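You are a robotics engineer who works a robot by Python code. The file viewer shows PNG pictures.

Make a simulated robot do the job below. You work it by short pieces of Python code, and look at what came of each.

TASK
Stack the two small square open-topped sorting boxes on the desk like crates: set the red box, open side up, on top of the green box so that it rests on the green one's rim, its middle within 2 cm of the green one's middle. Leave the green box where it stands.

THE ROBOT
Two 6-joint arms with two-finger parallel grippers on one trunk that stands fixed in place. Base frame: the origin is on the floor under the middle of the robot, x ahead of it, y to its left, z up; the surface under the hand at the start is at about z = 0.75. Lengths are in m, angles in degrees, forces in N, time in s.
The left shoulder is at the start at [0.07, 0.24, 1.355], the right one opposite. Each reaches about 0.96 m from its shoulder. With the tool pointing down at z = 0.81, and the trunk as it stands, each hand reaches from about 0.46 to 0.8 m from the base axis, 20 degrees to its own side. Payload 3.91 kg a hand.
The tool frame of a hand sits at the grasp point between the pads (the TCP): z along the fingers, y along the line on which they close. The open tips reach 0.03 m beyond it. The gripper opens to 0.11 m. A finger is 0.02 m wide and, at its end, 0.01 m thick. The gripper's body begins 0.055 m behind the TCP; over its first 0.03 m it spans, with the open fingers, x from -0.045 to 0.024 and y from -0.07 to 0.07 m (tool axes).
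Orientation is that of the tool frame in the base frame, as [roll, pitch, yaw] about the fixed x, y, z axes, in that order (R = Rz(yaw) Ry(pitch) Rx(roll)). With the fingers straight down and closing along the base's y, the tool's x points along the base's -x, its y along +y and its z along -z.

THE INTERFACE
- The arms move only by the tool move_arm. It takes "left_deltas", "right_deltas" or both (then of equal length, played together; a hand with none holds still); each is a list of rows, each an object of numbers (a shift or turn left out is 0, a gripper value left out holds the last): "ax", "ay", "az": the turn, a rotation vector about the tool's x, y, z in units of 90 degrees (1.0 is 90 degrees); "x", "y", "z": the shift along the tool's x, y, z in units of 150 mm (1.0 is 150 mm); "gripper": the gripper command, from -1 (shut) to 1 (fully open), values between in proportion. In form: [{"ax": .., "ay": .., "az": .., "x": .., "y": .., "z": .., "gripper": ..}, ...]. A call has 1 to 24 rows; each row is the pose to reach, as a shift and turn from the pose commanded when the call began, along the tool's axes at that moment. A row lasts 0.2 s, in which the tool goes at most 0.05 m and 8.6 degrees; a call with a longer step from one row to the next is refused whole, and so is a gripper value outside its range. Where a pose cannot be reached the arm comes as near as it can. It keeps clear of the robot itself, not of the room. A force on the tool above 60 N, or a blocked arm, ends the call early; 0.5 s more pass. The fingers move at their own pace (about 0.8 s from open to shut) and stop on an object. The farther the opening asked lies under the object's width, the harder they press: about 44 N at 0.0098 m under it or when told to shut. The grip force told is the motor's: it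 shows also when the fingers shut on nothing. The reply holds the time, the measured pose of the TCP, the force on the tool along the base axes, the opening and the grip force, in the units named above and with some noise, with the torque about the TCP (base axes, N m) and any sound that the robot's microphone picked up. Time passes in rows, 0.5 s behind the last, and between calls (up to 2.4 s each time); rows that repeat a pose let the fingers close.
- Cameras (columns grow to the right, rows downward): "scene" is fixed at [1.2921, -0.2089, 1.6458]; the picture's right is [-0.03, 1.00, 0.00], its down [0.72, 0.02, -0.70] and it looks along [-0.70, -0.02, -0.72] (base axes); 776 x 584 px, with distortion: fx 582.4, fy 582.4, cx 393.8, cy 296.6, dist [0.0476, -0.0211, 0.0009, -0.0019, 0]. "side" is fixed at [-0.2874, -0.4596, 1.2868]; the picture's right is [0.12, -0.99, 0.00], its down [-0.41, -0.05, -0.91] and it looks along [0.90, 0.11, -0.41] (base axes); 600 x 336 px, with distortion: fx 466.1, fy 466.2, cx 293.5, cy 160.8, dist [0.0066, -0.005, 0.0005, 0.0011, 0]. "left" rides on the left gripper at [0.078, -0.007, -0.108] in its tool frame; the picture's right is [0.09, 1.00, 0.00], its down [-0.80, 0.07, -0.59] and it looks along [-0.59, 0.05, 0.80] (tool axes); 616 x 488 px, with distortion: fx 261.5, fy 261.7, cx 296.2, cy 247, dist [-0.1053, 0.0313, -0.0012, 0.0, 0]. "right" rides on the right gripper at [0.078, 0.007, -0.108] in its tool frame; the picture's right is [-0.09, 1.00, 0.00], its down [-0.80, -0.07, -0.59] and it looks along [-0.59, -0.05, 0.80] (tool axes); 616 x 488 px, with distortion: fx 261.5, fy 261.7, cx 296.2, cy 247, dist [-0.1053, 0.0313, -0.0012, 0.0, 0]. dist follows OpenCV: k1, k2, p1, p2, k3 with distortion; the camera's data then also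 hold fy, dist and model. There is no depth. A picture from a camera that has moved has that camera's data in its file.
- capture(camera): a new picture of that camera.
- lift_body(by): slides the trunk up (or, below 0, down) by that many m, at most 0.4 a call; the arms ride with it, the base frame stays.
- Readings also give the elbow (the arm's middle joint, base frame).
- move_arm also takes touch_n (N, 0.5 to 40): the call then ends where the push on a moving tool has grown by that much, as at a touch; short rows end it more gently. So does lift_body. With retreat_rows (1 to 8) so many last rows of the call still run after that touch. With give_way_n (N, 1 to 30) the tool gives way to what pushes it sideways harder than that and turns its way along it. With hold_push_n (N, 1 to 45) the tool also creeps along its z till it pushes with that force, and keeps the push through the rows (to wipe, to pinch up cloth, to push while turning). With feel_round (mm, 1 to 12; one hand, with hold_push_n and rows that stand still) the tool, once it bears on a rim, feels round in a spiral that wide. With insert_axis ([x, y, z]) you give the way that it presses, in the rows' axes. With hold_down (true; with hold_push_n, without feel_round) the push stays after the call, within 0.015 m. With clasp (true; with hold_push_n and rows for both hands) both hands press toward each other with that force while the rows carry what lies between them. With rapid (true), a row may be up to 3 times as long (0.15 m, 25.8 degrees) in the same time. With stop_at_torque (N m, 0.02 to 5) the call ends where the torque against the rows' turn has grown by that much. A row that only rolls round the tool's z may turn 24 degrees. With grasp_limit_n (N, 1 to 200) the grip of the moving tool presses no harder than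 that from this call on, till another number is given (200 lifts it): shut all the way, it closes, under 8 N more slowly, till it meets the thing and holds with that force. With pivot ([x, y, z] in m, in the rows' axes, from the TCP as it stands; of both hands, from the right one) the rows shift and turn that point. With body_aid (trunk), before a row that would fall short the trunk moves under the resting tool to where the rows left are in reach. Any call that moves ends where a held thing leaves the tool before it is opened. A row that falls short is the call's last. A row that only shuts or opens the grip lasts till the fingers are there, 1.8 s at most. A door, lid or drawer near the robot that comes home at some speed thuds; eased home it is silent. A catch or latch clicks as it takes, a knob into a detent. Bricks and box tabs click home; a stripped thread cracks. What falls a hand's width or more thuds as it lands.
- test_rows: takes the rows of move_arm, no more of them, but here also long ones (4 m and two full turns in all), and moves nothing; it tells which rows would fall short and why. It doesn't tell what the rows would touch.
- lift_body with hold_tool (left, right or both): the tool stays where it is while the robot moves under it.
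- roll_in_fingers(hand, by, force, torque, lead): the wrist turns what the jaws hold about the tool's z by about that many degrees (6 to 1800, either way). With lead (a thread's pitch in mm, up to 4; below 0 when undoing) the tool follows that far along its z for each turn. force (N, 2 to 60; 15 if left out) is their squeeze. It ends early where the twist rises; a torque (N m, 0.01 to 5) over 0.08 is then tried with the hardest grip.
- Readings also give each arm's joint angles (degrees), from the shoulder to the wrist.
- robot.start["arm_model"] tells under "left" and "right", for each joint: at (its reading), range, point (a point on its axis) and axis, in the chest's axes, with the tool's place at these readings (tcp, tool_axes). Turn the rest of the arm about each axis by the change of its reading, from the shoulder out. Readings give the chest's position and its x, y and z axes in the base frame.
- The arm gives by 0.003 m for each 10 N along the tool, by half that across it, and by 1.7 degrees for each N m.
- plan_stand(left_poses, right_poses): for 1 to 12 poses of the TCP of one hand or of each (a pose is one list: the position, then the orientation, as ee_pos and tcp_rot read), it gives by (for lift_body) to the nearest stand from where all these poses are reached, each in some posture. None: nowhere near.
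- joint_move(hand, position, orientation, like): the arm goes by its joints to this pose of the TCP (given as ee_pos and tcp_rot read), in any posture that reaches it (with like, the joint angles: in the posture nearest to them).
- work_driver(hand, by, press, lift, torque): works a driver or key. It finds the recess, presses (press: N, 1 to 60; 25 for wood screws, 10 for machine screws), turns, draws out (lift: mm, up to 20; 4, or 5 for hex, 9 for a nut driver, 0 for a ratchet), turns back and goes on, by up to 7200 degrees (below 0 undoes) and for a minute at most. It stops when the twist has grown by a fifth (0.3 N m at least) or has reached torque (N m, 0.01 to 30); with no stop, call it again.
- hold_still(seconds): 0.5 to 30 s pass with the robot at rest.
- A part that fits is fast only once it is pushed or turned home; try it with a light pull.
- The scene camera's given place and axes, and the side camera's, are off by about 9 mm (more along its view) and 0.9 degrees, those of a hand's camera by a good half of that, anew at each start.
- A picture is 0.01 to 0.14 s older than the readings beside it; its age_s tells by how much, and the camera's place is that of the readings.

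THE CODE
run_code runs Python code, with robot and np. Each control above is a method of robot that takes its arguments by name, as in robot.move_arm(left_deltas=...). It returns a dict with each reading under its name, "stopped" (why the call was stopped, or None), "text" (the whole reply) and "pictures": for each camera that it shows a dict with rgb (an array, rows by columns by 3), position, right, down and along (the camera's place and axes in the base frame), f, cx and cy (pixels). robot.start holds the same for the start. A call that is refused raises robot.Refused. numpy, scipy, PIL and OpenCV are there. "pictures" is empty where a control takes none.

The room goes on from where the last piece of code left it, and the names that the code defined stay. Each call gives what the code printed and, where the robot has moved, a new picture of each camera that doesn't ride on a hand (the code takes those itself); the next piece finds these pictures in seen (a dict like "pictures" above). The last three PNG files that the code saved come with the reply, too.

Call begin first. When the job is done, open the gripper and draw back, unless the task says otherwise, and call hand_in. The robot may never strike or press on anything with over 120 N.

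Request:
begin()

```text
The code runs in /workdir/runs/start0.
time: 0.0
left_ee_pos: [0.7241, 0.2387, 0.9384]
left_tcp_rot: [179.9, -0.1, 180.0]
left_ft_force: [0.2, -0.2, -0.6]
left_moment: [0.0, -0.01, 0.03]
left_width: 0.1098
left_grip_force: 0.0
left_joint angles: [43.2, 0.0, 0.0, 59.7, 0.0, -102.8, 0.0]
left_elbow: [0.3666, 0.2392, 1.0705]
right_ee_pos: [0.4504, -0.5079, 1.0419]
right_tcp_rot: [179.9, 0.0, -179.9]
right_ft_force: [-0.2, -0.6, 0.4]
right_moment: [-0.03, 0.01, 0.02]
right_width: 0.1099
right_grip_force: 0.0
right_joint angles: [-39.9, 119.2, 0.0, 110.1, 101.0, -42.8, 26.2]
right_elbow: [0.2149, -0.5966, 1.4962]
trunk travel left (down, up): [-0.85, 0.09]
chest position: [0.005, -0.0016, 1.3539]
chest axes: [[1.0, 0.0002, -0.0032], [-0.0002, 1.0, 0.0014], [0.0032, -0.0014, 1.0]]
at 0 s; pictures: scene, side
```

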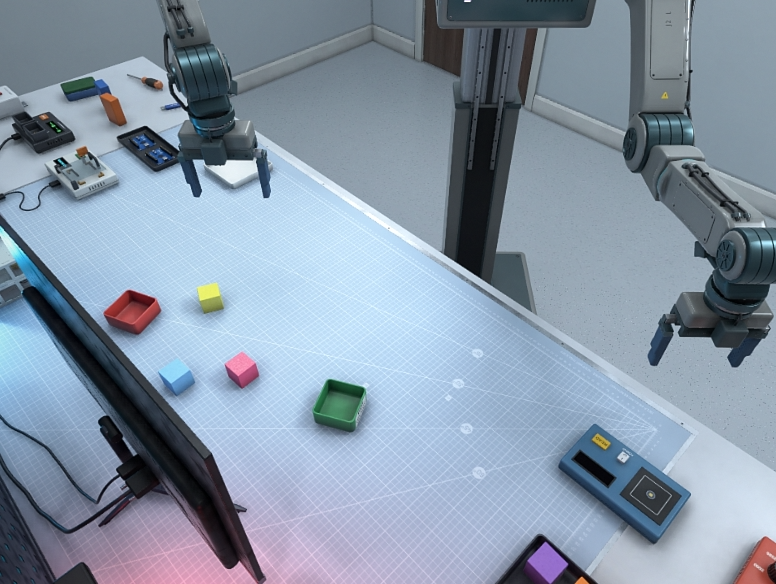

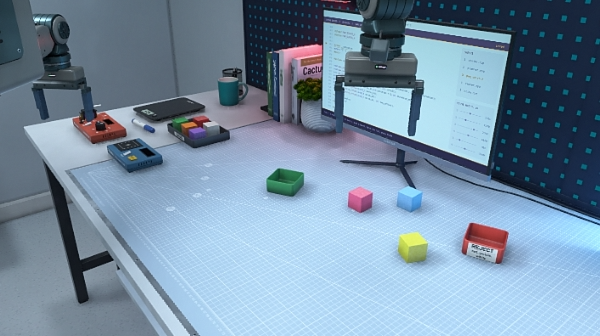

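```python
import cv2, numpy as np
from PIL import Image
print(robot.start.keys())
for k,v in robot.start.items():
    if k!='pictures': print(k, v)
for c,p in robot.start['pictures'].items():
    print(c, {k:(v if k!='rgb' else v.shape) for k,v in p.items()})
r=robot.capture(camera='right')
print(r.keys())
P=r['pictures']['right']
print({k:(v if k!='rgb' else v.shape) for k,v in P.items()})
Image.fromarray(P['rgb']).save('right0.png')
S=robot.start['pictures']['scene']
Image.fromarray(S['rgb'][250:470,80:400]).resize((1280,880),Image.LANCZOS).save('scene_crop.png')
D=robot.start['pictures']['side']
Image.fromarray(D['rgb'][140:290,240:540]).resize((1200,600),Image.LANCZOS).save('side_crop.png')
```

```text
dict_keys(['stopped', 'text', 'time', 'left_ee_pos', 'left_tcp_rot', 'left_ft_force', 'left_moment', 'left_width', 'left_grip_force', 'left_joint angles', 'left_elbow', 'right_ee_pos', 'right_tcp_rot', 'right_ft_force', 'right_moment', 'right_width', 'right_grip_force', 'right_joint angles', 'right_elbow', 'trunk travel left (down, up)', 'chest position', 'chest axes', 'pictures', 'arm_model'])
stopped None
text time: 0.0
left_ee_pos: [0.7241, 0.2387, 0.9384]
left_tcp_rot: [179.9, -0.1, 180.0]
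left_ft_force: [0.2, -0.2, -0.6]
left_moment: [0.0, -0.01, 0.03]
left_width: 0.1098
left_grip_force: 0.0
left_joint angles: [43.2, 0.0, 0.0, 59.7, 0.0, -102.8, 0.0]
left_elbow: [0.3666, 0.2392, 1.0705]
right_ee_pos: [0.4504, -0.5079, 1.0419]
right_tcp_rot: [179.9, 0.0, -179.9]
right_ft_force: [-0.2, -0.6, 0.4]
right_moment: [-0.03, 0.01, 0.02]
right_width: 0.1099
right_grip_force: 0.0
right_joint angles: [-39.9, 119.2, 0.0, 110.1, 101.0, -42.8, 26.2]
right_elbow: [0.2149, -0.5966, 1.4962]
trunk travel left (down, up): [-0.85, 0.09]
chest position: [0.005, -0.0016, 1.3539]
chest axes: [[1.0, 0.0002, -0.0032], [-0.0002, 1.0, 0.0014], [0.0032, -0.0014, 1.0]]
time 0.0
left_ee_pos [0.7241, 0.2387, 0.9384]
left_tcp_rot [179.9, -0.1, 180.0]
left_ft_force [0.2, -0.2, -0.6]
left_moment [0.0, -0.01, 0.03]
left_width 0.1098
left_grip_force 0.0
left_joint angles [43.2, 0.0, 0.0, 59.7, 0.0, -102.8, 0.0]
left_elbow [0.3666, 0.2392, 1.0705]
right_ee_pos [0.4504, -0.5079, 1.0419]
right_tcp_rot [179.9, 0.0, -179.9]
right_ft_force [-0.2, -0.6, 0.4]
right_moment [-0.03, 0.01, 0.02]
right_width 0.1099
right_grip_force 0.0
right_joint angles [-39.9, 119.2, 0.0, 110.1, 101.0, -42.8, 26.2]
right_elbow [0.2149, -0.5966, 1.4962]
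trunk travel left (down, up) [-0.85, 0.09]
chest position [0.005, -0.0016, 1.3539]
chest axes [[1.0, 0.0002, -0.0032], [-0.0002, 1.0, 0.0014], [0.0032, -0.0014, 1.0]]
arm_model {'left': {'at': [43.24, 0.04, 0.0, 59.67, 0.04, -102.78, -0.02], 'range': [[-66.0, 170.0], [-23.0, 147.0], [0.0, 0.0], [2.0, 144.0], [-164.0, 164.0], [-115.0, 115.0], [-172.0, 172.0]], 'point': [[0.0656, 0.1676, 0.0007], [0.0656, 0.2418, 0.0006], [0.1502, 0.2418, -0.0888], [0.362, 0.2417, -0.2835], [0.4787, 0.2418, -0.2769], [0.7171, 0.2419, -0.2214], [0.7174, 0.2419, -0.2764]], 'axis': [[0.0, -1.0, 0.0014], [0.7263, 0.0009, 0.6873], [0.0, 0.0, 0.0], [0.0005, -1.0, 0.0009], [-0.974, -0.0006, -0.2264], [0.0003, -1.0, 0.0016], [-0.0053, 0.0016, 1.0]], 'slides': [False, False, False, False, False, False, False], 'tcp': [0.7182, 0.2416, -0.4114], 'tool_axes': [[-1.0, 0.0, -0.0053], [0.0, 1.0, -0.0016], [0.0053, -0.0016, -1.0]]}, 'right': {'at': [-39.94, 119.24, 0.0, 110.11, 100.97, -42.85, 26.16], 'range': [[-66.0, 170.0], [-23.0, 147.0], [0.0, 0.0], [2.0, 144.0], [-164.0, 164.0], [-115.0, 115.0], [-172.0, 172.0]], 'point': [[0.0656, -0.164, 0.0011], [0.0656, -0.2382, 0.0012], [0.1041, -0.3454, 0.0476], [0.2091, -0.5957, 0.1429], [0.291, -0.5777, 0.0614], [0.4415, -0.5045, -0.1173], [0.4418, -0.5046, -0.1723]], 'axis': [[0.0, -1.0, 0.0014], [-0.7687, 0.0009, 0.6396], [0.0, 0.0, 0.0], [0.5581, 0.4893, 0.6701], [0.6145, 0.299, -0.7301], [0.4413, -0.8974, 0.0039], [0.0059, -0.0015, -1.0]], 'slides': [False, False, False, False, False, False, False], 'tcp': [0.4426, -0.5048, -0.3073], 'tool_axes': [[-1.0, -0.0004, -0.0059], [-0.0004, 1.0, -0.0015], [0.0059, -0.0015, -1.0]]}}
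scene {'position': array([ 1.2921, -0.2089,  1.6458]), 'right': array([-0.0342,  0.9994,  0.    ]), 'down': array([ 0.7163,  0.0245, -0.6974]), 'along': array([-0.697 , -0.0239, -0.7167]), 'f': 582.4, 'cx': 393.8, 'cy': 296.6, 'fy': 582.4, 'dist': array([ 0.0476, -0.0211,  0.0009, -0.0019,  0.    ]), 'model': 'radial', 'age_s': 0.054, 'rgb': (584, 776, 3)}
right {'position': array([ 0.3732, -0.5008,  1.1498]), 'right': array([8.810e-02, 9.961e-01, 6.000e-04]), 'down': array([ 0.8028, -0.0714,  0.5919]), 'along': array([ 0.5897, -0.0516, -0.8059]), 'f': 261.5, 'cx': 296.2, 'cy': 247.0, 'fy': 261.7, 'dist': array([-0.1053,  0.0313, -0.0012,  0.    ,  0.    ]), 'model': 'radial', 'age_s': 0.033, 'rgb': (488, 616, 3)}
left {'position': array([0.6477, 0.2303, 1.048 ]), 'right': array([-9.020e-02,  9.959e-01, -2.000e-04]), 'down': array([0.8015, 0.0727, 0.5935]), 'along': array([ 0.5911,  0.0533, -0.8049]), 'f': 261.5, 'cx': 296.2, 'cy': 247.0, 'fy': 261.7, 'dist': array([-0.1053,  0.0313, -0.0012,  0.    ,  0.    ]), 'model': 'radial', 'age_s': 0.029, 'rgb': (488, 616, 3)}
side {'position': array([-0.2874, -0.4596,  1.2868]), 'right': array([ 0.1212, -0.9926,  0.    ]), 'down': array([-0.4103, -0.0501, -0.9106]), 'along': array([ 0.9039,  0.1104, -0.4133]), 'f': 466.1, 'cx': 293.5, 'cy': 160.8, 'fy': 466.2, 'dist': array([ 0.0066, -0.005 ,  0.0005,  0.0011,  0.    ]), 'model': 'radial', 'age_s': 0.078, 'rgb': (336, 600, 3)}
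dict_keys(['stopped', 'text', 'taken', 'pictures'])
{'position': array([ 0.3732, -0.5008,  1.1498]), 'right': array([8.810e-02, 9.961e-01, 6.000e-04]), 'down': array([ 0.8028, -0.0714,  0.5919]), 'along': array([ 0.5897, -0.0516, -0.8059]), 'f': 261.5, 'cx': 296.2, 'cy': 247.0, 'fy': 261.7, 'dist': array([-0.1053,  0.0313, -0.0012,  0.    ,  0.    ]), 'model': 'radial', 'age_s': 0.033, 'rgb': (488, 616, 3)}
at 0 s; pictures: right0.png, scene_crop.png, side_crop.png
```

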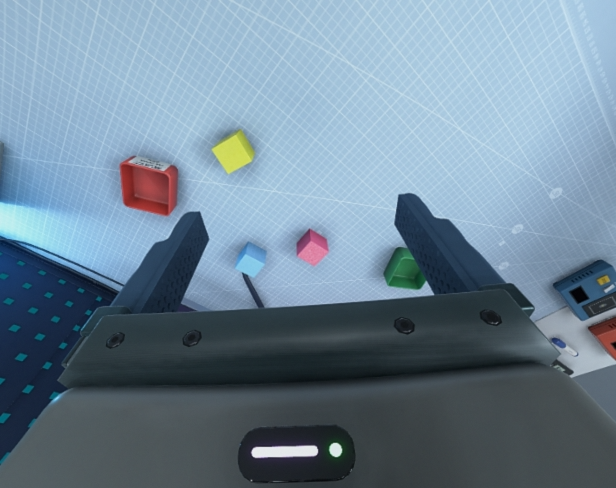

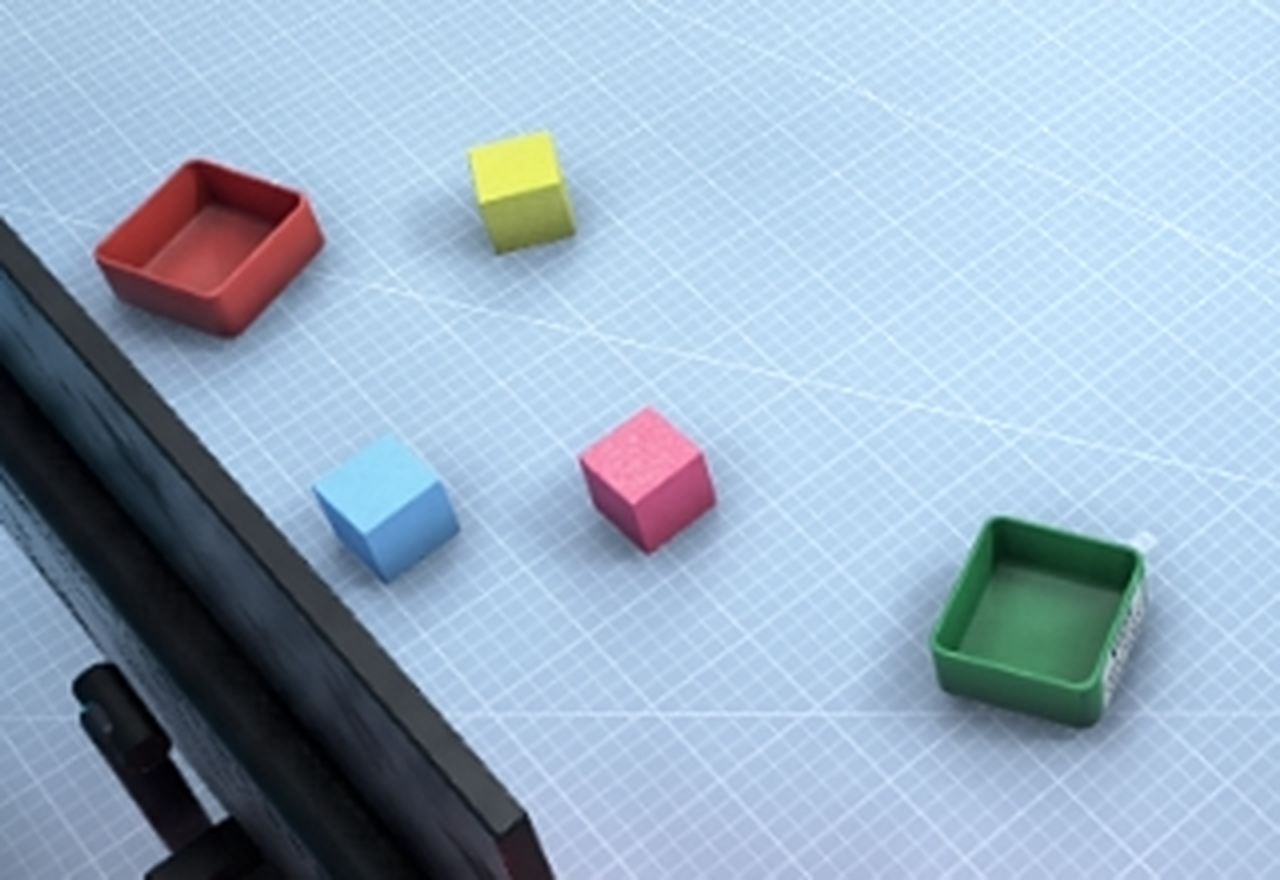

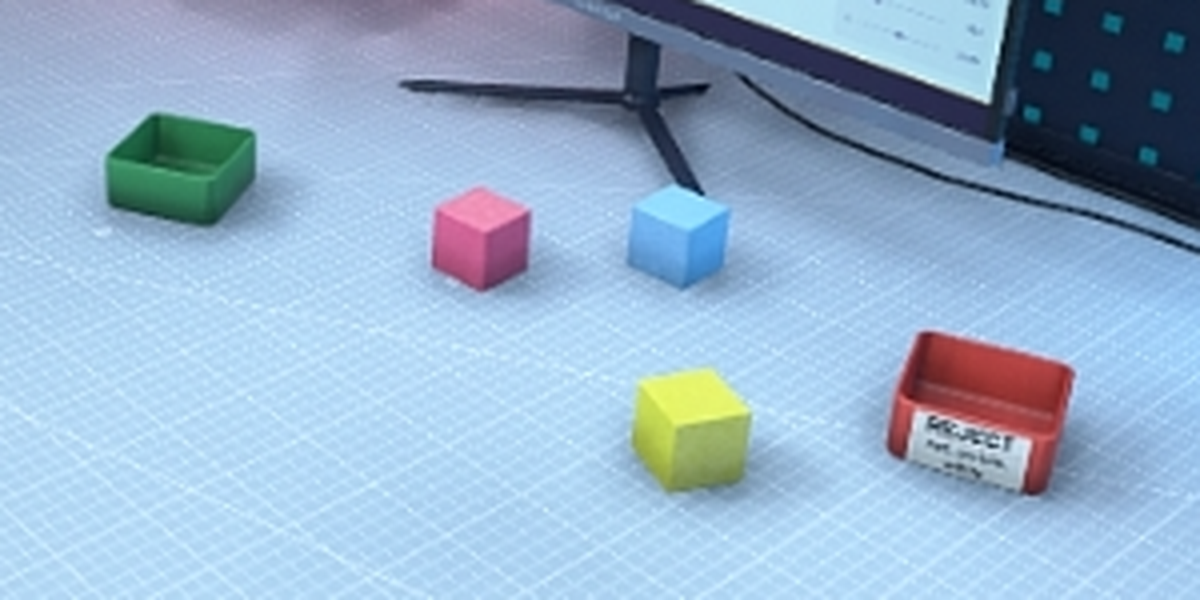

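```python
from scipy.spatial.transform import Rotation as Rot
from scipy.optimize import least_squares
def K(P): return np.array([[P['f'],0,P['cx']],[0,P.get('fy',P['f']),P['cy']],[0,0,1]])
def RC(P):
    M=np.array([P['right'],P['down'],P['along']]); U,s,Vt=np.linalg.svd(M); return U@Vt
def ray(P,uv):
    x=cv2.undistortPointsIter(np.array([[uv]],float),K(P),np.array(P['dist'],float),None,None,(3,100,1e-9))[0,0]
    d=RC(P).T@np.array([x[0],x[1],1]); return np.array(P['position']),d/np.linalg.norm(d)
def onz(P,uv,z):
    o,d=ray(P,uv); return o+d*(z-o[2])/d[2]
def proj(P,X):
    X=np.atleast_2d(X); Xc=(X-P['position'])@RC(P).T
    return cv2.projectPoints(Xc,np.zeros(3),np.zeros(3),K(P),np.array(P['dist'],float))[0][:,0]
def tri(*obs):
    A=np.zeros((3,3));b=np.zeros(3);R=[]
    for P,uv in obs:
        o,d=ray(P,uv);M=np.eye(3)-np.outer(d,d);A+=M;b+=M@o;R.append((M,o))
    X=np.linalg.solve(A,b); return X,[np.linalg.norm(M@(X-o)) for M,o in R]
np.set_printoptions(precision=4,suppress=True)
sc=lambda p:((p[0]+.5)/4-.5+80,(p[1]+.5)/4-.5+250)
sd=lambda p:((p[0]+.5)/4-.5+240,(p[1]+.5)/4-.5+140)
redS=[(195,158),(306,193),(217,297),(94,257)]
redD=[(1058,433),(893,395),(921,330),(1078,368)]
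grS=[(993,515),(1147,550),(1097,688),(929,645)]
grD=[(212,178),(104,158),(152,112),(258,130)]
for a,b in [(redS,redD),(grS,grD)]:
    Xs=[]
    for p,q in zip(a,b):
        X,e=tri((S,sc(p)),(D,sd(q))); print(X,np.array(e)); Xs.append(X)
    Xs=np.array(Xs); print('c',Xs.mean(0),[ (np.linalg.norm(Xs[i]-Xs[i-1]).round(4), np.degrees(np.arctan2(*(Xs[i]-Xs[i-1])[[1,0]])).round(1)) for i in range(4)])
print('monitor top corners',tri((S,(210,452)),(D,(323,9))),tri((S,(0,218)),(D,(516,32))))
for nm,p,q in [('yellow',(515,165),(692,397)),('pink',(643,455),(483,209)),('blue',(380,482),(680,207))]:
    print(nm,tri((S,sc(p)),(D,sd(q))))
print('red bottom',tri((S,sc((325,240))),(D,sd((888,455)))))
for p in [(121,157),(178,168),(172,216),(123,206)]: print(onz(P,p,0.785))
```

```text
[ 0.4672 -0.7655  0.7947] [0.0117 0.0117]
[ 0.4901 -0.6995  0.795 ] [0.014 0.014]
[ 0.5563 -0.7246  0.7911] [0.0116 0.0116]
[ 0.5322 -0.7933  0.7901] [0.0116 0.0116]
c [ 0.5114 -0.7457  0.7927] [(np.float64(0.0709), np.float64(156.9)), (np.float64(0.0698), np.float64(70.9)), (np.float64(0.0709), np.float64(-20.8)), (np.float64(0.0727), np.float64(-109.3))]
[ 0.669  -0.3448  0.7904] [0.0041 0.0041]
[ 0.6859 -0.2763  0.7905] [0.0021 0.0021]
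[ 0.7561 -0.2935  0.7888] [0.0014 0.0014]
[ 0.7376 -0.3646  0.7897] [0.0039 0.0039]
c [ 0.7121 -0.3198  0.7898] [(np.float64(0.0714), np.float64(163.9)), (np.float64(0.0706), np.float64(76.2)), (np.float64(0.0723), np.float64(-13.8)), (np.float64(0.0735), np.float64(-104.6))]
monitor top corners (array([ 1.0153, -0.386 ,  1.1431]), [np.float64(0.006468866852308695), np.float64(0.006468866852308867)]) (array([ 0.6685, -0.7683,  1.1413]), [np.float64(0.0016053621779070532), np.float64(0.00160536217790709)])
yellow (array([ 0.4679, -0.6022,  0.7985]), [np.float64(0.011713712527864661), np.float64(0.01171371252786479)])
pink (array([ 0.6448, -0.5035,  0.7949]), [np.float64(0.007406477088573086), np.float64(0.007406477088573154)])
blue (array([ 0.6646, -0.615 ,  0.7946]), [np.float64(0.009496583704041599), np.float64(0.009496583704041389)])
red bottom (array([ 0.4896, -0.7011,  0.7607]), [np.float64(0.01291934596516579), np.float64(0.012919345965165929)])
[ 0.4577 -0.7619  0.785 ]
[ 0.4835 -0.6825  0.785 ]
[ 0.56   -0.7201  0.785 ]
[ 0.5337 -0.796   0.785 ]
at 0 s; pictures: none, as the robot has not moved
```

```python
def Rm(rpy): return Rot.from_euler('xyz',rpy,degrees=True)
state=dict(robot.start)
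def rows_to(p0,R0,p1,R1,step=0.025,astep=5,n=None,grip=None):
    dp=R0.inv().apply(np.array(p1)-p0); rv=(R0.inv()*R1).as_rotvec(degrees=True)
    if n is None: n=int(max(1,np.ceil(np.linalg.norm(dp)/step),np.ceil(np.linalg.norm(rv)/astep)))
    rows=[]
    for i in range(1,n+1):
        s=i/n
        d=dict(x=dp[0]*s/.15,y=dp[1]*s/.15,z=dp[2]*s/.15,ax=rv[0]*s/90,ay=rv[1]*s/90,az=rv[2]*s/90)
        d={k:float(v) for k,v in d.items()}
        if grip is not None: d['gripper']=grip
        rows.append(d)
    return rows
p0=np.array(state['right_ee_pos']);R0=Rm(state['right_tcp_rot'])
for p,yaw in [([0.51,-0.745,0.92],160),([0.51,-0.745,0.79],160),([0.712,-0.32,0.82],166),([0.712,-0.32,0.92],166)]:
    t=robot.test_rows(right_deltas=rows_to(p0,R0,p,Rm([180,0,yaw]),n=8))
    print(p,t['text'])
print(robot.plan_stand(right_poses=[[0.51,-0.745,0.92,180,0,160],[0.51,-0.745,0.785,180,0,160],[0.712,-0.32,0.81,180,0,166],[0.712,-0.32,0.92,180,0,166]]))
```

```text
[0.51, -0.745, 0.92] right hand would fall short: row 6, 7, 8 (row 6: joint 1 at its end (1 is at the shoulder); short by 0.008 m and 1.0 degrees; another posture of the arm reaches the last pose; with body_aid the robot looks for a place from which the rows are in reach)
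[0.51, -0.745, 0.79] right hand would fall short: row 4, 5, 6, 7, 8 (row 4: joint 1 at its end (1 is at the shoulder); short by 0.017 m and 1.0 degrees; another posture of the arm reaches the last pose; with body_aid the robot looks for a place from which the rows are in reach)
[0.712, -0.32, 0.82] right hand would fall short: row 3, 4, 5, 6, 7, 8 (row 3: joint 2 at its end (1 is at the shoulder); short by 0.025 m and 1.0 degrees; another posture of the arm reaches the last pose; with body_aid the robot looks for a place from which the rows are in reach)
[0.712, -0.32, 0.92] right hand would fall short: row 3, 4, 5, 6, 7, 8 (row 3: joint 2 at its end (1 is at the shoulder); short by 0.015 m and 1.0 degrees; another posture of the arm reaches the last pose; with body_aid the robot looks for a place from which the rows are in reach)
{'stopped': None, 'text': 'by: -0.1', 'by': -0.1, 'pictures': {}}
at 0 s; pictures: scene, side
```

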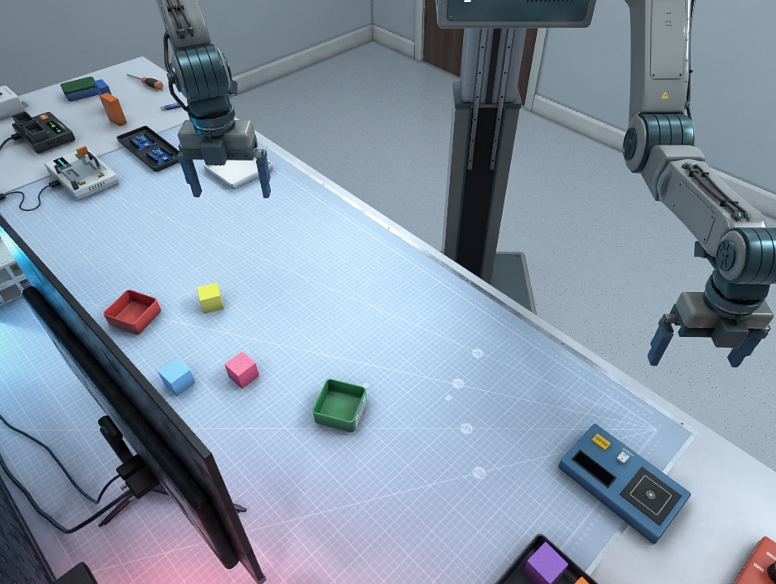

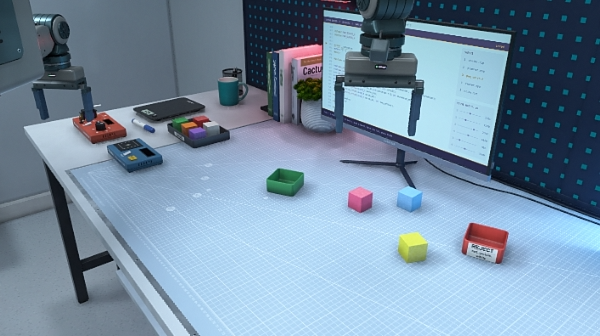

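```python
AM=robot.start['arm_model']
def fk(q,hand='right',chest=None,axes=None):
    m=AM[hand]
    chest=np.array(state['chest position'] if chest is None else chest)
    A=np.array(state['chest axes'] if axes is None else axes).T
    R=np.eye(3);t=np.zeros(3);pts=[]
    for i in range(7):
        a=np.array(m['axis'][i]);p=np.array(m['point'][i])
        pts.append(R@p+t)
        if np.linalg.norm(a)<.5: continue
        Ri=Rot.from_rotvec(a/np.linalg.norm(a)*np.radians(q[i]-m['at'][i])).as_matrix()
        t=R@(p-Ri@p)+t; R=R@Ri
    tcp=R@np.array(m['tcp'])+t
    T=R@np.array(m['tool_axes']).T
    return chest+A@tcp,Rot.from_matrix(A@T),np.array([chest+A@p for p in pts])
print(fk(state['right_joint angles'])[0],fk(state['right_joint angles'])[1].as_euler('xyz',degrees=True))
idx=[0,1,3,4,5,6]
def ik(p,R,q0,chest=None,hand='right'):
    rg=np.array(AM[hand]['range'])[idx]
    def f(x):
        q=np.zeros(7);q[idx]=x
        a,b,_=fk(q,hand,chest)
        return np.r_[(a-p)*10,(b*R.inv()).as_rotvec()]
    s=least_squares(f,np.clip(np.array(q0)[idx],rg[:,0]+.1,rg[:,1]-.1),bounds=(rg[:,0],rg[:,1]))
    q=np.zeros(7);q[idx]=s.x
    return q,np.linalg.norm(s.fun)
rng=np.random.default_rng(0)
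def allik(p,R,chest=None,n=25):
    sols=[];rg=np.array(AM['right']['range'])
    for k in range(n):
        q,e=ik(np.array(p),R,rng.uniform(rg[:,0],rg[:,1]),chest)
        if e<2e-3 and not any(np.abs(q-s).max()<2 for s in sols): sols.append(q)
    return sols
for dz in [0,-0.1,-0.15]:
    ch=np.array(state['chest position'])+[0,0,dz]
    print('dz',dz)
    for p,yaw in [([0.45,-0.508,1.04],180),([0.51,-0.745,0.90],160),([0.51,-0.745,0.785],160),([0.712,-0.32,0.815],166),([0.712,-0.32,0.9],166)]:
        for q in allik(p,Rm([180,0,yaw]),ch,12):
            print('  ',p,q.round(0),'elbow',fk(q,chest=ch)[2][3])
```

```text
[ 0.447  -0.5058  1.0446] [179.94     0.2354 179.9398]
dz 0
   [0.45, -0.508, 1.04] [   5.   60.    0.  109. -118.  104. -163.] elbow [ 0.109  -0.5934  1.1497]
   [0.45, -0.508, 1.04] [   5.   60.    0.  109.   62. -104.   17.] elbow [ 0.109  -0.5932  1.1494]
   [0.45, -0.508, 1.04] [ -41.  120.    0.  109.  -78.   41. -155.] elbow [ 0.2232 -0.5932  1.4971]
   [0.45, -0.508, 1.04] [-41. 120.   0. 109. 102. -41.  25.] elbow [ 0.2232 -0.5932  1.497 ]
   [0.51, -0.745, 0.9] [  27.   49.    0.   48. -137.   87.  169.] elbow [ 0.2079 -0.5511  1.125 ]
   [0.51, -0.745, 0.9] [ 27.  49.   0.  48.  43. -87. -11.] elbow [ 0.2081 -0.551   1.1249]
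   [0.51, -0.745, 0.785] [  41.   41.    0.   13. -147.   66.  155.] elbow [ 0.288  -0.5106  1.1356]
   [0.51, -0.745, 0.785] [ 41.  41.   0.  13.  33. -66. -25.] elbow [ 0.2884 -0.5105  1.1359]
   [0.712, -0.32, 0.815] [ 42.   7.   0.  41.   5. -84.   9.] elbow [ 0.358  -0.2873  1.0654]
   [0.712, -0.32, 0.9] [ 41.   7.   0.  56.   6. -98.  10.] elbow [ 0.3536 -0.2924  1.0619]
dz -0.1
   [0.45, -0.508, 1.04] [-22. 114.   0. 112. 104. -61.  23.] elbow [ 0.1509 -0.6148  1.4008]
   [0.45, -0.508, 1.04] [  14.   66.    0.  112. -107.  112. -158.] elbow [ 0.1313 -0.615   1.0995]
   [0.45, -0.508, 1.04] [  14.   66.    0.  112.   73. -112.   22.] elbow [ 0.1314 -0.6148  1.0992]
   [0.51, -0.745, 0.9] [ 27.  56.   0.  59.  48. -97.  -5.] elbow [ 0.1917 -0.5788  1.0573]
   [0.51, -0.745, 0.785] [ 27.  48.   0.  46.  42. -85. -12.] elbow [ 0.2128 -0.5462  1.0213]
   [0.51, -0.745, 0.785] [  27.   48.    0.   46. -138.   85.  168.] elbow [ 0.2126 -0.5463  1.0214]
   [0.712, -0.32, 0.815] [  41.    7.    0.   58.    6. -100.   10.] elbow [ 0.3549 -0.2932  0.9633]
   [0.712, -0.32, 0.9] [  45.    8.    0.   66.    6. -111.   11.] elbow [ 0.3696 -0.2973  0.9792]
dz -0.15
   [0.45, -0.508, 1.04] [-14. 114.   0. 112. 107. -68.  22.] elbow [ 0.1311 -0.6148  1.3602]
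   [0.51, -0.745, 0.9] [  29.   58.    0.   63.   50. -102.   -4.] elbow [ 0.1915 -0.5888  1.0255]
   [0.51, -0.745, 0.9] [-58. 122.   0.  63. 145. -51. -10.] elbow [ 0.2636 -0.5888  1.3019]
   [0.51, -0.745, 0.785] [ 26.  52.   0.  53.  45. -91.  -8.] elbow [ 0.1996 -0.5617  0.985 ]
   [0.712, -0.32, 0.815] [  43.    8.    0.   63.    6. -107.   10.] elbow [ 0.3622 -0.2957  0.9211]
at 0 s; pictures: none, as the robot has not moved
```

```python
q0=np.array(state['right_joint angles'])
pt=np.array([0.44,-0.56,1.0]);Rt=Rm([180,0,170])
q1,e=ik(pt,Rt,[5,60,0,109,62,-104,17]);print(q1,e)
mon0=np.array([0.6685,-0.768]);mn=np.array([-0.74,0.672])
for s in np.linspace(0,1,7):
    a,b,pts=fk(q0+(q1-q0)*s)
    print(round(s,2),a,b.as_euler('xyz',degrees=True).round(0),'elbow',pts[3],'mon',round((a[:2]-mon0)@mn,3))
def show(r,hand='right'):
    global state
    state.update({k:v for k,v in r.items() if k!='pictures'})
    print('t',r.get('time'),'stopped',r['stopped'],'pos',r[hand+'_ee_pos'],'rot',r[hand+'_tcp_rot'],'F',r[hand+'_ft_force'],'M',r[hand+'_moment'],'w',r[hand+'_width'],'g',r[hand+'_grip_force'],'q',r[hand+'_joint angles'],'chest',r.get('chest position'))
    for l in r['text'].split('\n'):
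        if not l.startswith(('left_','right_','time','chest','trunk travel')): print('   >',l)
r=robot.joint_move(hand='right',position=pt.tolist(),orientation=[180,0,170],like=q1.tolist())
show(r)
```

```text
[ -2.4696  65.1212   0.     102.2733  65.1465 -92.7134  21.1367] 5.86390149601032e-14
0.0 [ 0.447  -0.5058  1.0446] [180.   0. 180.] elbow [ 0.2144 -0.5976  1.4952] mon 0.34
0.17 [ 0.4405 -0.5367  1.0509] [-179.    1.  178.] elbow [ 0.1658 -0.6245  1.4613] mon 0.324
0.33 [ 0.4335 -0.5603  1.0498] [-178.    2.  177.] elbow [ 0.1251 -0.642   1.4159] mon 0.313
0.5 [ 0.4284 -0.5753  1.0422] [-178.    2.  175.] elbow [ 0.095  -0.6495  1.3618] mon 0.307
0.67 [ 0.4269 -0.5806  1.0297] [-178.    2.  173.] elbow [ 0.0775 -0.6468  1.3022] mon 0.305
0.83 [ 0.4305 -0.5756  1.0147] [-179.    1.  171.] elbow [ 0.0735 -0.6342  1.2408] mon 0.305
1.0 [ 0.44 -0.56  1.  ] [-180.   -0.  170.] elbow [ 0.0833 -0.6117  1.1814] mon 0.309
t 3.7 stopped None pos [0.4408, -0.5598, 1.0002] rot [-179.8, -0.2, 170.0] F [0.5, 0.5, -0.1] M [-0.01, 0.01, 0.0] w 0.1099 g 0.1 q [-3.0, 65.8, 0.0, 103.0, 65.6, -92.3, 21.9] chest [0.004, -0.0027, 1.3547]
at 4 s; pictures: scene, side
```

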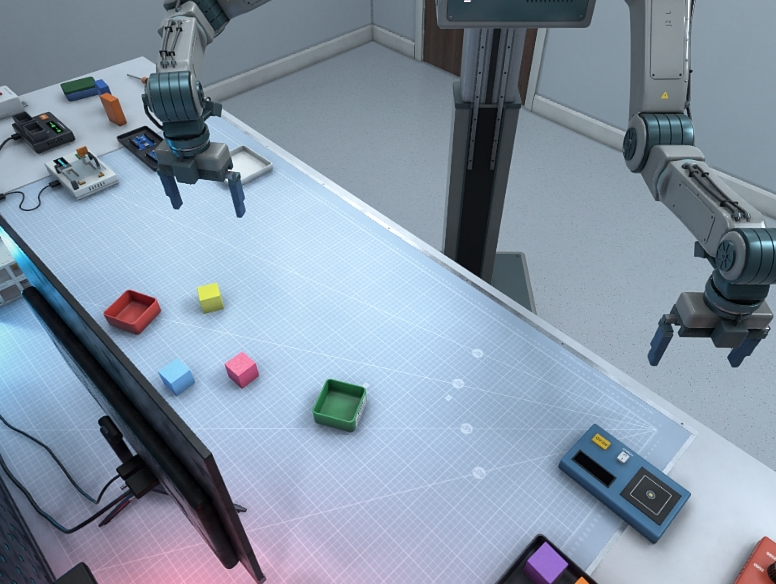

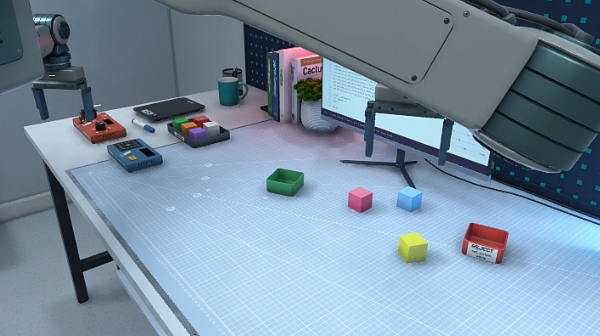

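```python
r=robot.lift_body(by=-0.06,hold_tool='left'); show(r); print(r['left_ee_pos'],r['left_joint angles'])
cmd={'p':np.array(state['right_ee_pos']),'R':Rm(state['right_tcp_rot'])}
def go(p,yaw=None,R=None,step=0.025,astep=4,n=None,grip=None,test=True,hold=1,frm='meas',**kw):
    if frm=='meas': p0=np.array(state['right_ee_pos']);R0=Rm(state['right_tcp_rot'])
    else: p0=cmd['p'];R0=cmd['R']
    R1=R if R is not None else (Rm([180,0,yaw]) if yaw is not None else R0)
    rows=rows_to(p0,R0,p,R1,step,astep,n,grip)
    rows=rows+[rows[-1]]*hold
    assert len(rows)<=24,len(rows)
    if test:
        t=robot.test_rows(right_deltas=rows)
        if 'short' in t['text'] and 'would fall short' in t['text']:
            print('TEST',t['text']); return None
    r=robot.move_arm(right_deltas=rows,**kw); show(r)
    cmd['p']=np.array(p,float);cmd['R']=R1
    return r
pics={}
def cap(name,cam='right',save=True,scale=2):
    P=robot.capture(camera=cam)['pictures'][cam]
    P=dict(P);P['tcp']=np.array(state['right_ee_pos']);P['rot']=np.array(state['right_tcp_rot'])
    pics[name]=P
    if save:
        h,w=P['rgb'].shape[:2]
        Image.fromarray(P['rgb']).resize((w*scale,h*scale),Image.LANCZOS).save(name+'.png')
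    return P
r=go([0.495,-0.735,0.89],160)
cap('r1');
```

```text
t 5.2 stopped None pos [0.4399, -0.5606, 0.9412] rot [-179.8, -0.1, 170.0] F [-0.6, -0.3, 0.0] M [-0.01, 0.04, -0.03] w 0.1099 g 0.1 q [-3.2, 66.0, 0.0, 103.1, 65.7, -92.2, 22.0] chest [0.0028, -0.0017, 1.2939]
[0.7253, 0.2394, 0.9389] [45.7, 0.1, 0.0, 64.9, 0.0, -110.5, 0.0]
t 7.4 stopped None pos [0.496, -0.7343, 0.8888] rot [179.7, 0.3, 159.9] F [-0.2, 0.1, 0.4] M [0.01, 0.01, 0.0] w 0.1099 g 0.1 q [19.7, 55.2, 0.0, 61.0, 50.9, -91.5, -3.4] chest [0.0027, -0.0016, 1.2941]
   > right joints allow a turn about the tool's z of: [170.0, -160.0]
at 7 s; pictures: scene, side, r1.png
```

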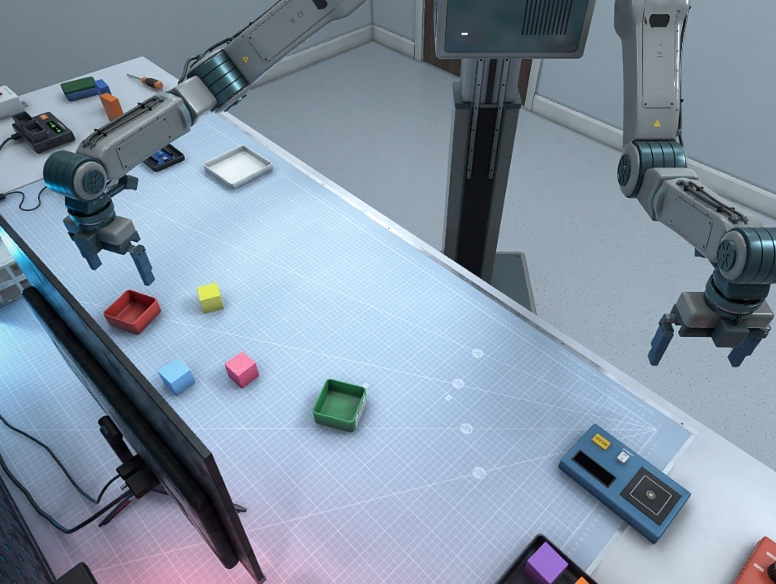

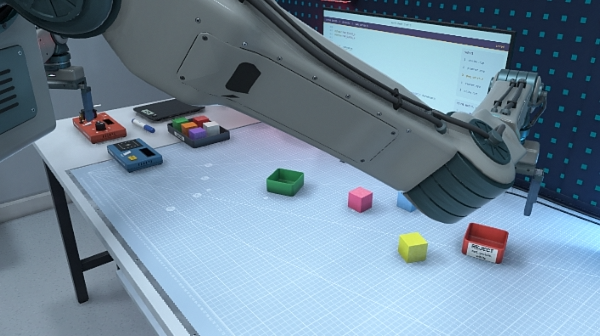

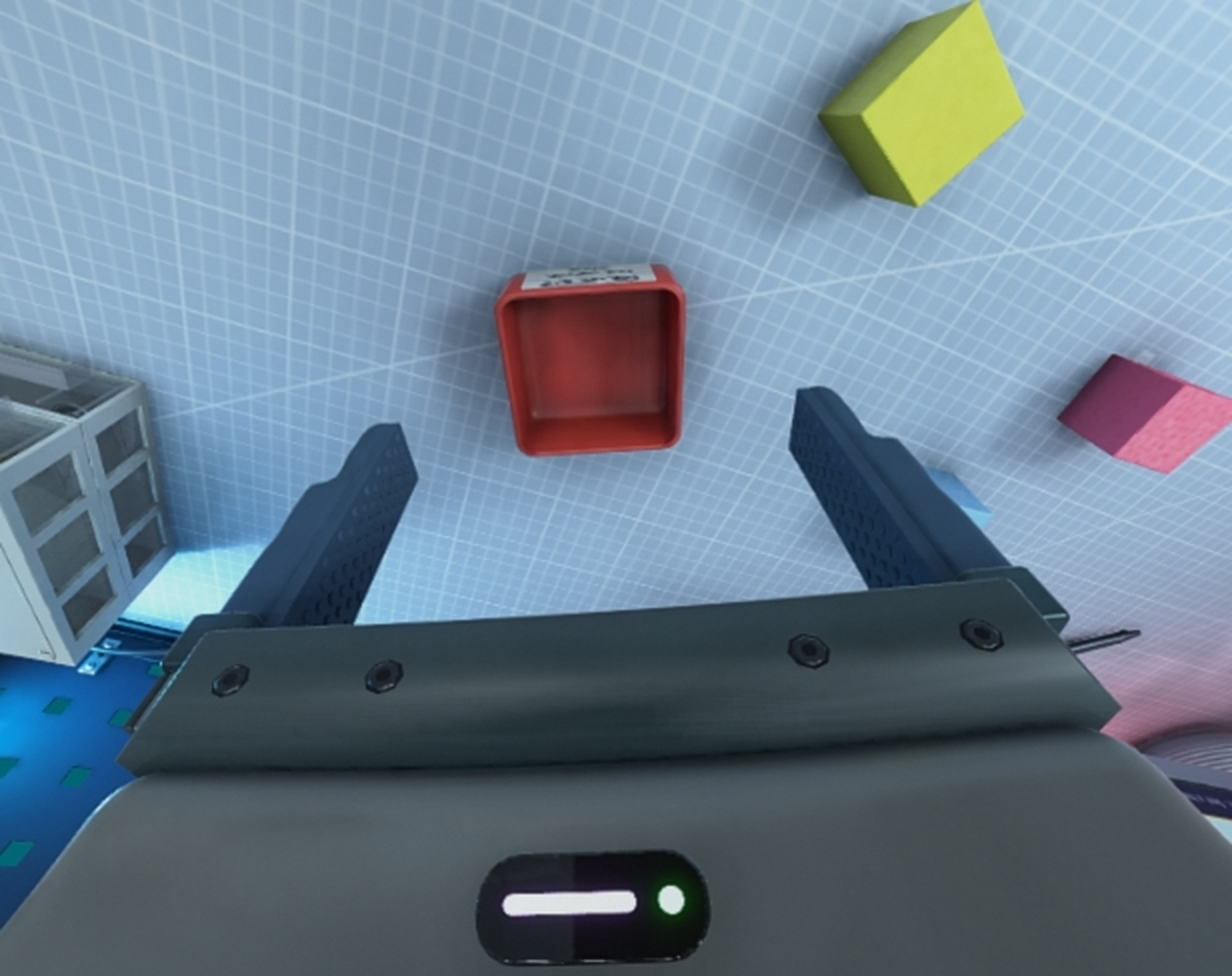

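```python
P=pics['r1']
h=lambda p:((p[0]+.5)/2-.5,(p[1]+.5)/2-.5)
for z in [0.78,0.785,0.79]:
    X=np.array([onz(P,h(p),z) for p in [(494,292),(686,279),(682,446),(520,458)]])
    print(z,X.mean(0),[ (np.linalg.norm(X[i]-X[i-1]).round(4), np.degrees(np.arctan2(*(X[i]-X[i-1])[[1,0]])).round(1)) for i in range(4)])
r=go([0.46,-0.72,0.85],160,step=0.015,hold=2); cap('r2')
r=go([0.508,-0.742,0.84],160,step=0.015,hold=2); cap('r3');
```

```text
0.78 [ 0.5131 -0.741   0.78  ] [(np.float64(0.0802), np.float64(158.1)), (np.float64(0.0778), np.float64(68.7)), (np.float64(0.0787), np.float64(-20.8)), (np.float64(0.0794), np.float64(-110.2))]
0.785 [ 0.511  -0.7402  0.785 ] [(np.float64(0.0784), np.float64(158.1)), (np.float64(0.076), np.float64(68.7)), (np.float64(0.0769), np.float64(-20.8)), (np.float64(0.0776), np.float64(-110.2))]
0.79 [ 0.509  -0.7393  0.79  ] [(np.float64(0.0765), np.float64(158.1)), (np.float64(0.0742), np.float64(68.7)), (np.float64(0.075), np.float64(-20.8)), (np.float64(0.0757), np.float64(-110.2))]
t 8.7 stopped None pos [0.4584, -0.7203, 0.8506] rot [180.0, -0.3, 159.9] F [0.2, -0.1, 0.5] M [-0.01, 0.0, 0.0] w 0.1099 g 0.2 q [8.9, 57.2, 0.0, 66.8, 56.4, -86.2, 0.7] chest [0.0024, -0.0018, 1.2941]
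   > right joints allow a turn about the tool's z of: [170.0, -170.0]
t 10.2 stopped None pos [0.5081, -0.7401, 0.8381] rot [179.9, 0.0, 160.5] F [-0.6, -0.5, 0.0] M [-0.01, 0.0, 0.0] w 0.1099 g 0.0 q [24.3, 49.9, 0.0, 50.9, 44.3, -86.8, -9.3] chest [0.0028, -0.0018, 1.2941]
   > right joints allow a turn about the tool's z of: [180.0, -160.0]
at 10 s; pictures: scene, side, r2.png, r3.png
```

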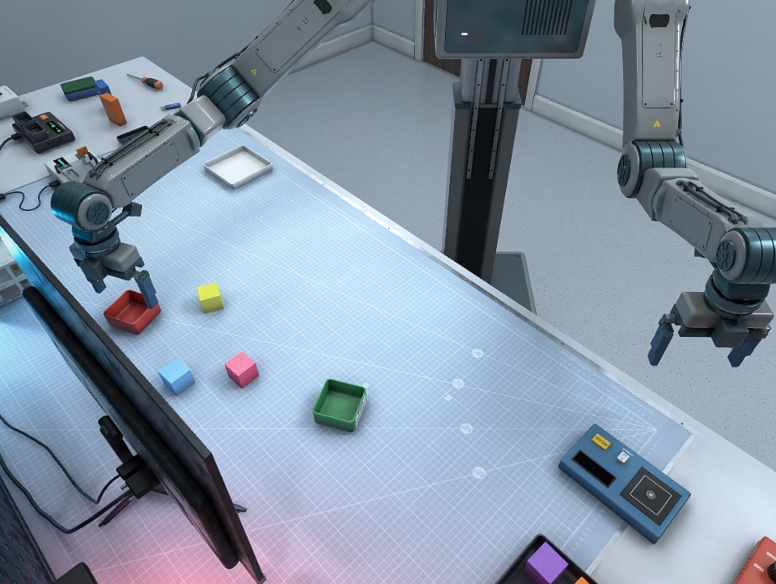

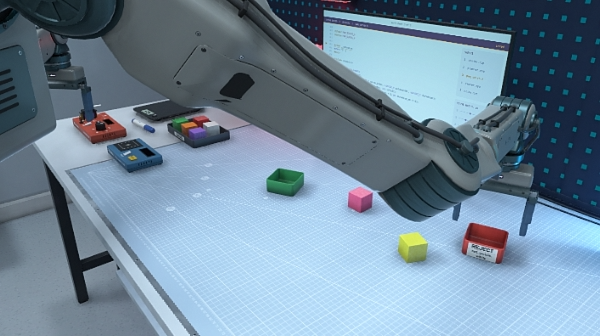

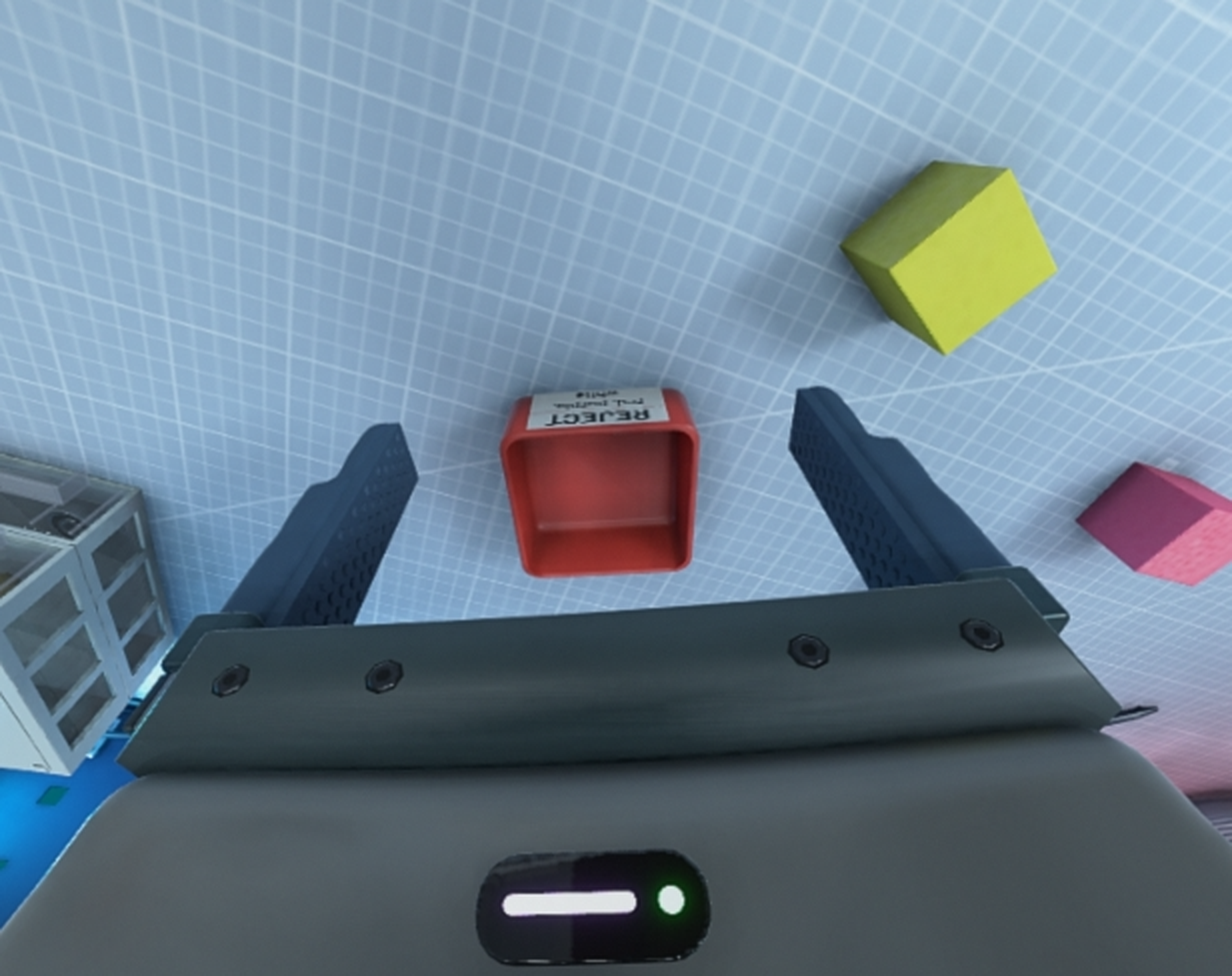

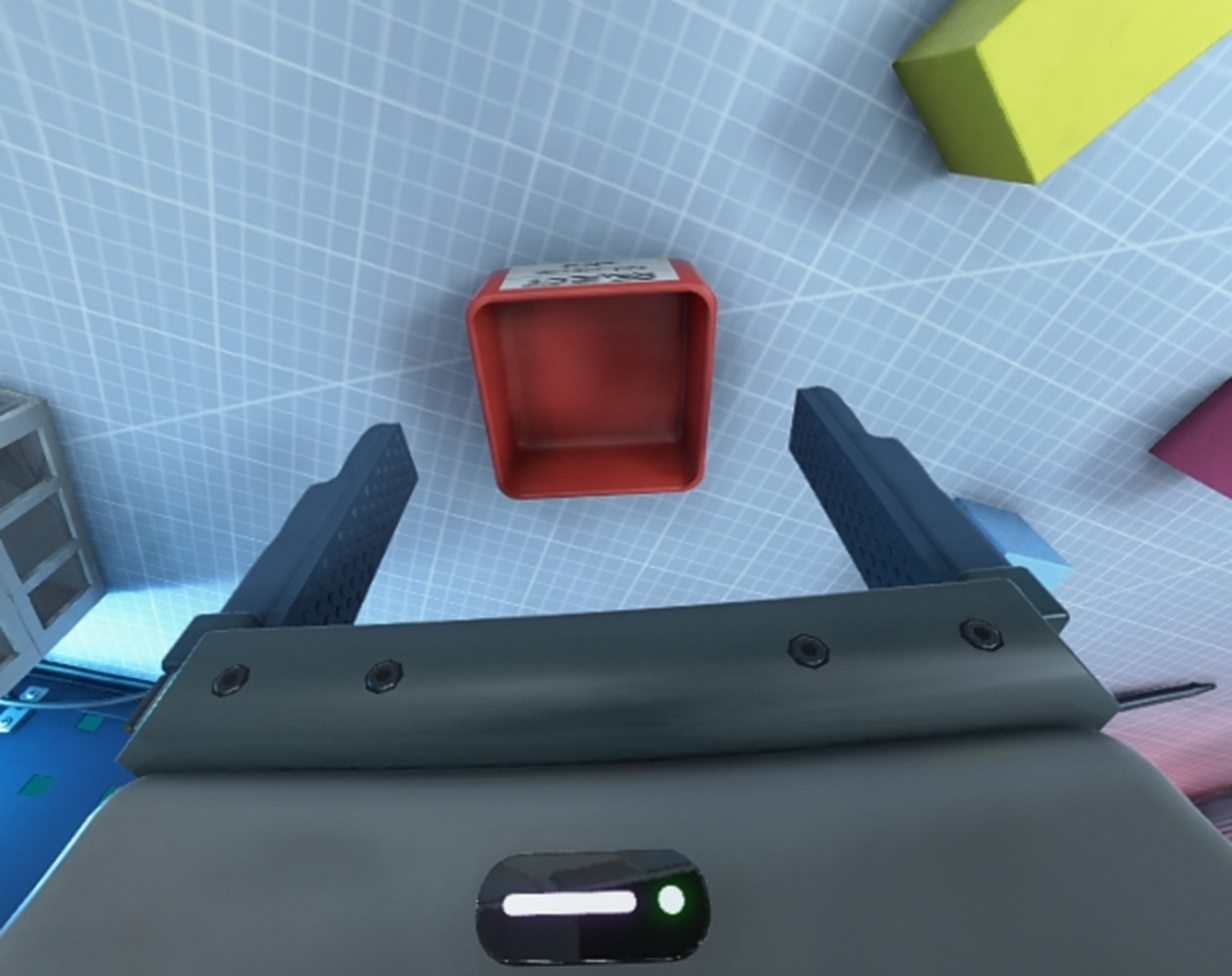

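```python
r=go([0.50,-0.735,0.89],160,hold=0)
r=go([0.695,-0.316,0.89],166,step=0.03,hold=2); cap('g1')
r=go([0.66,-0.307,0.85],166,step=0.015,hold=2); cap('g2')
r=go([0.71,-0.32,0.84],166,step=0.015,hold=2); cap('g3');
```

```text
t 11.3 stopped None pos [0.4987, -0.7372, 0.8893] rot [179.9, 0.0, 160.0] F [0.4, -1.5, 0.5] M [0.02, 0.0, -0.03] w 0.1099 g 0.2 q [20.8, 54.7, 0.0, 60.1, 49.8, -92.0, -4.0] chest [0.0029, -0.0018, 1.294]
   > right joints allow a turn about the tool's z of: [170.0, -160.0]
t 15.1 stopped None pos [0.6978, -0.3147, 0.8882] rot [-179.7, -0.1, 165.7] F [0.1, 0.0, 0.1] M [0.01, 0.02, -0.02] w 0.1099 g 0.1 q [39.7, 7.4, 0.0, 67.3, 5.6, -107.0, 11.3] chest [0.0049, -0.0003, 1.2946]
   > right joints allow a turn about the tool's z of: [160.0, -180.0]
t 17.2 stopped None pos [0.6615, -0.3088, 0.8506] rot [-179.7, -0.1, 165.7] F [0.4, 1.0, 0.0] M [0.03, 0.0, -0.07] w 0.1099 g 0.1 q [32.6, 7.2, 0.0, 73.2, 6.1, -105.8, 12.1] chest [0.0048, 0.0001, 1.2945]
   > right joints allow a turn about the tool's z of: [160.0, -180.0]
t 18.6 stopped None pos [0.7099, -0.3191, 0.8398] rot [179.7, -0.1, 166.3] F [-0.3, 0.0, 0.6] M [0.01, 0.05, 0.0] w 0.1099 g 0.1 q [40.3, 7.4, 0.0, 58.4, 6.1, -98.7, 10.0] chest [0.0051, 0.0001, 1.2945]
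   > right joints allow a turn about the tool's z of: [160.0, -180.0]
at 19 s; pictures: scene, side, g1.png, g2.png, g3.png
```

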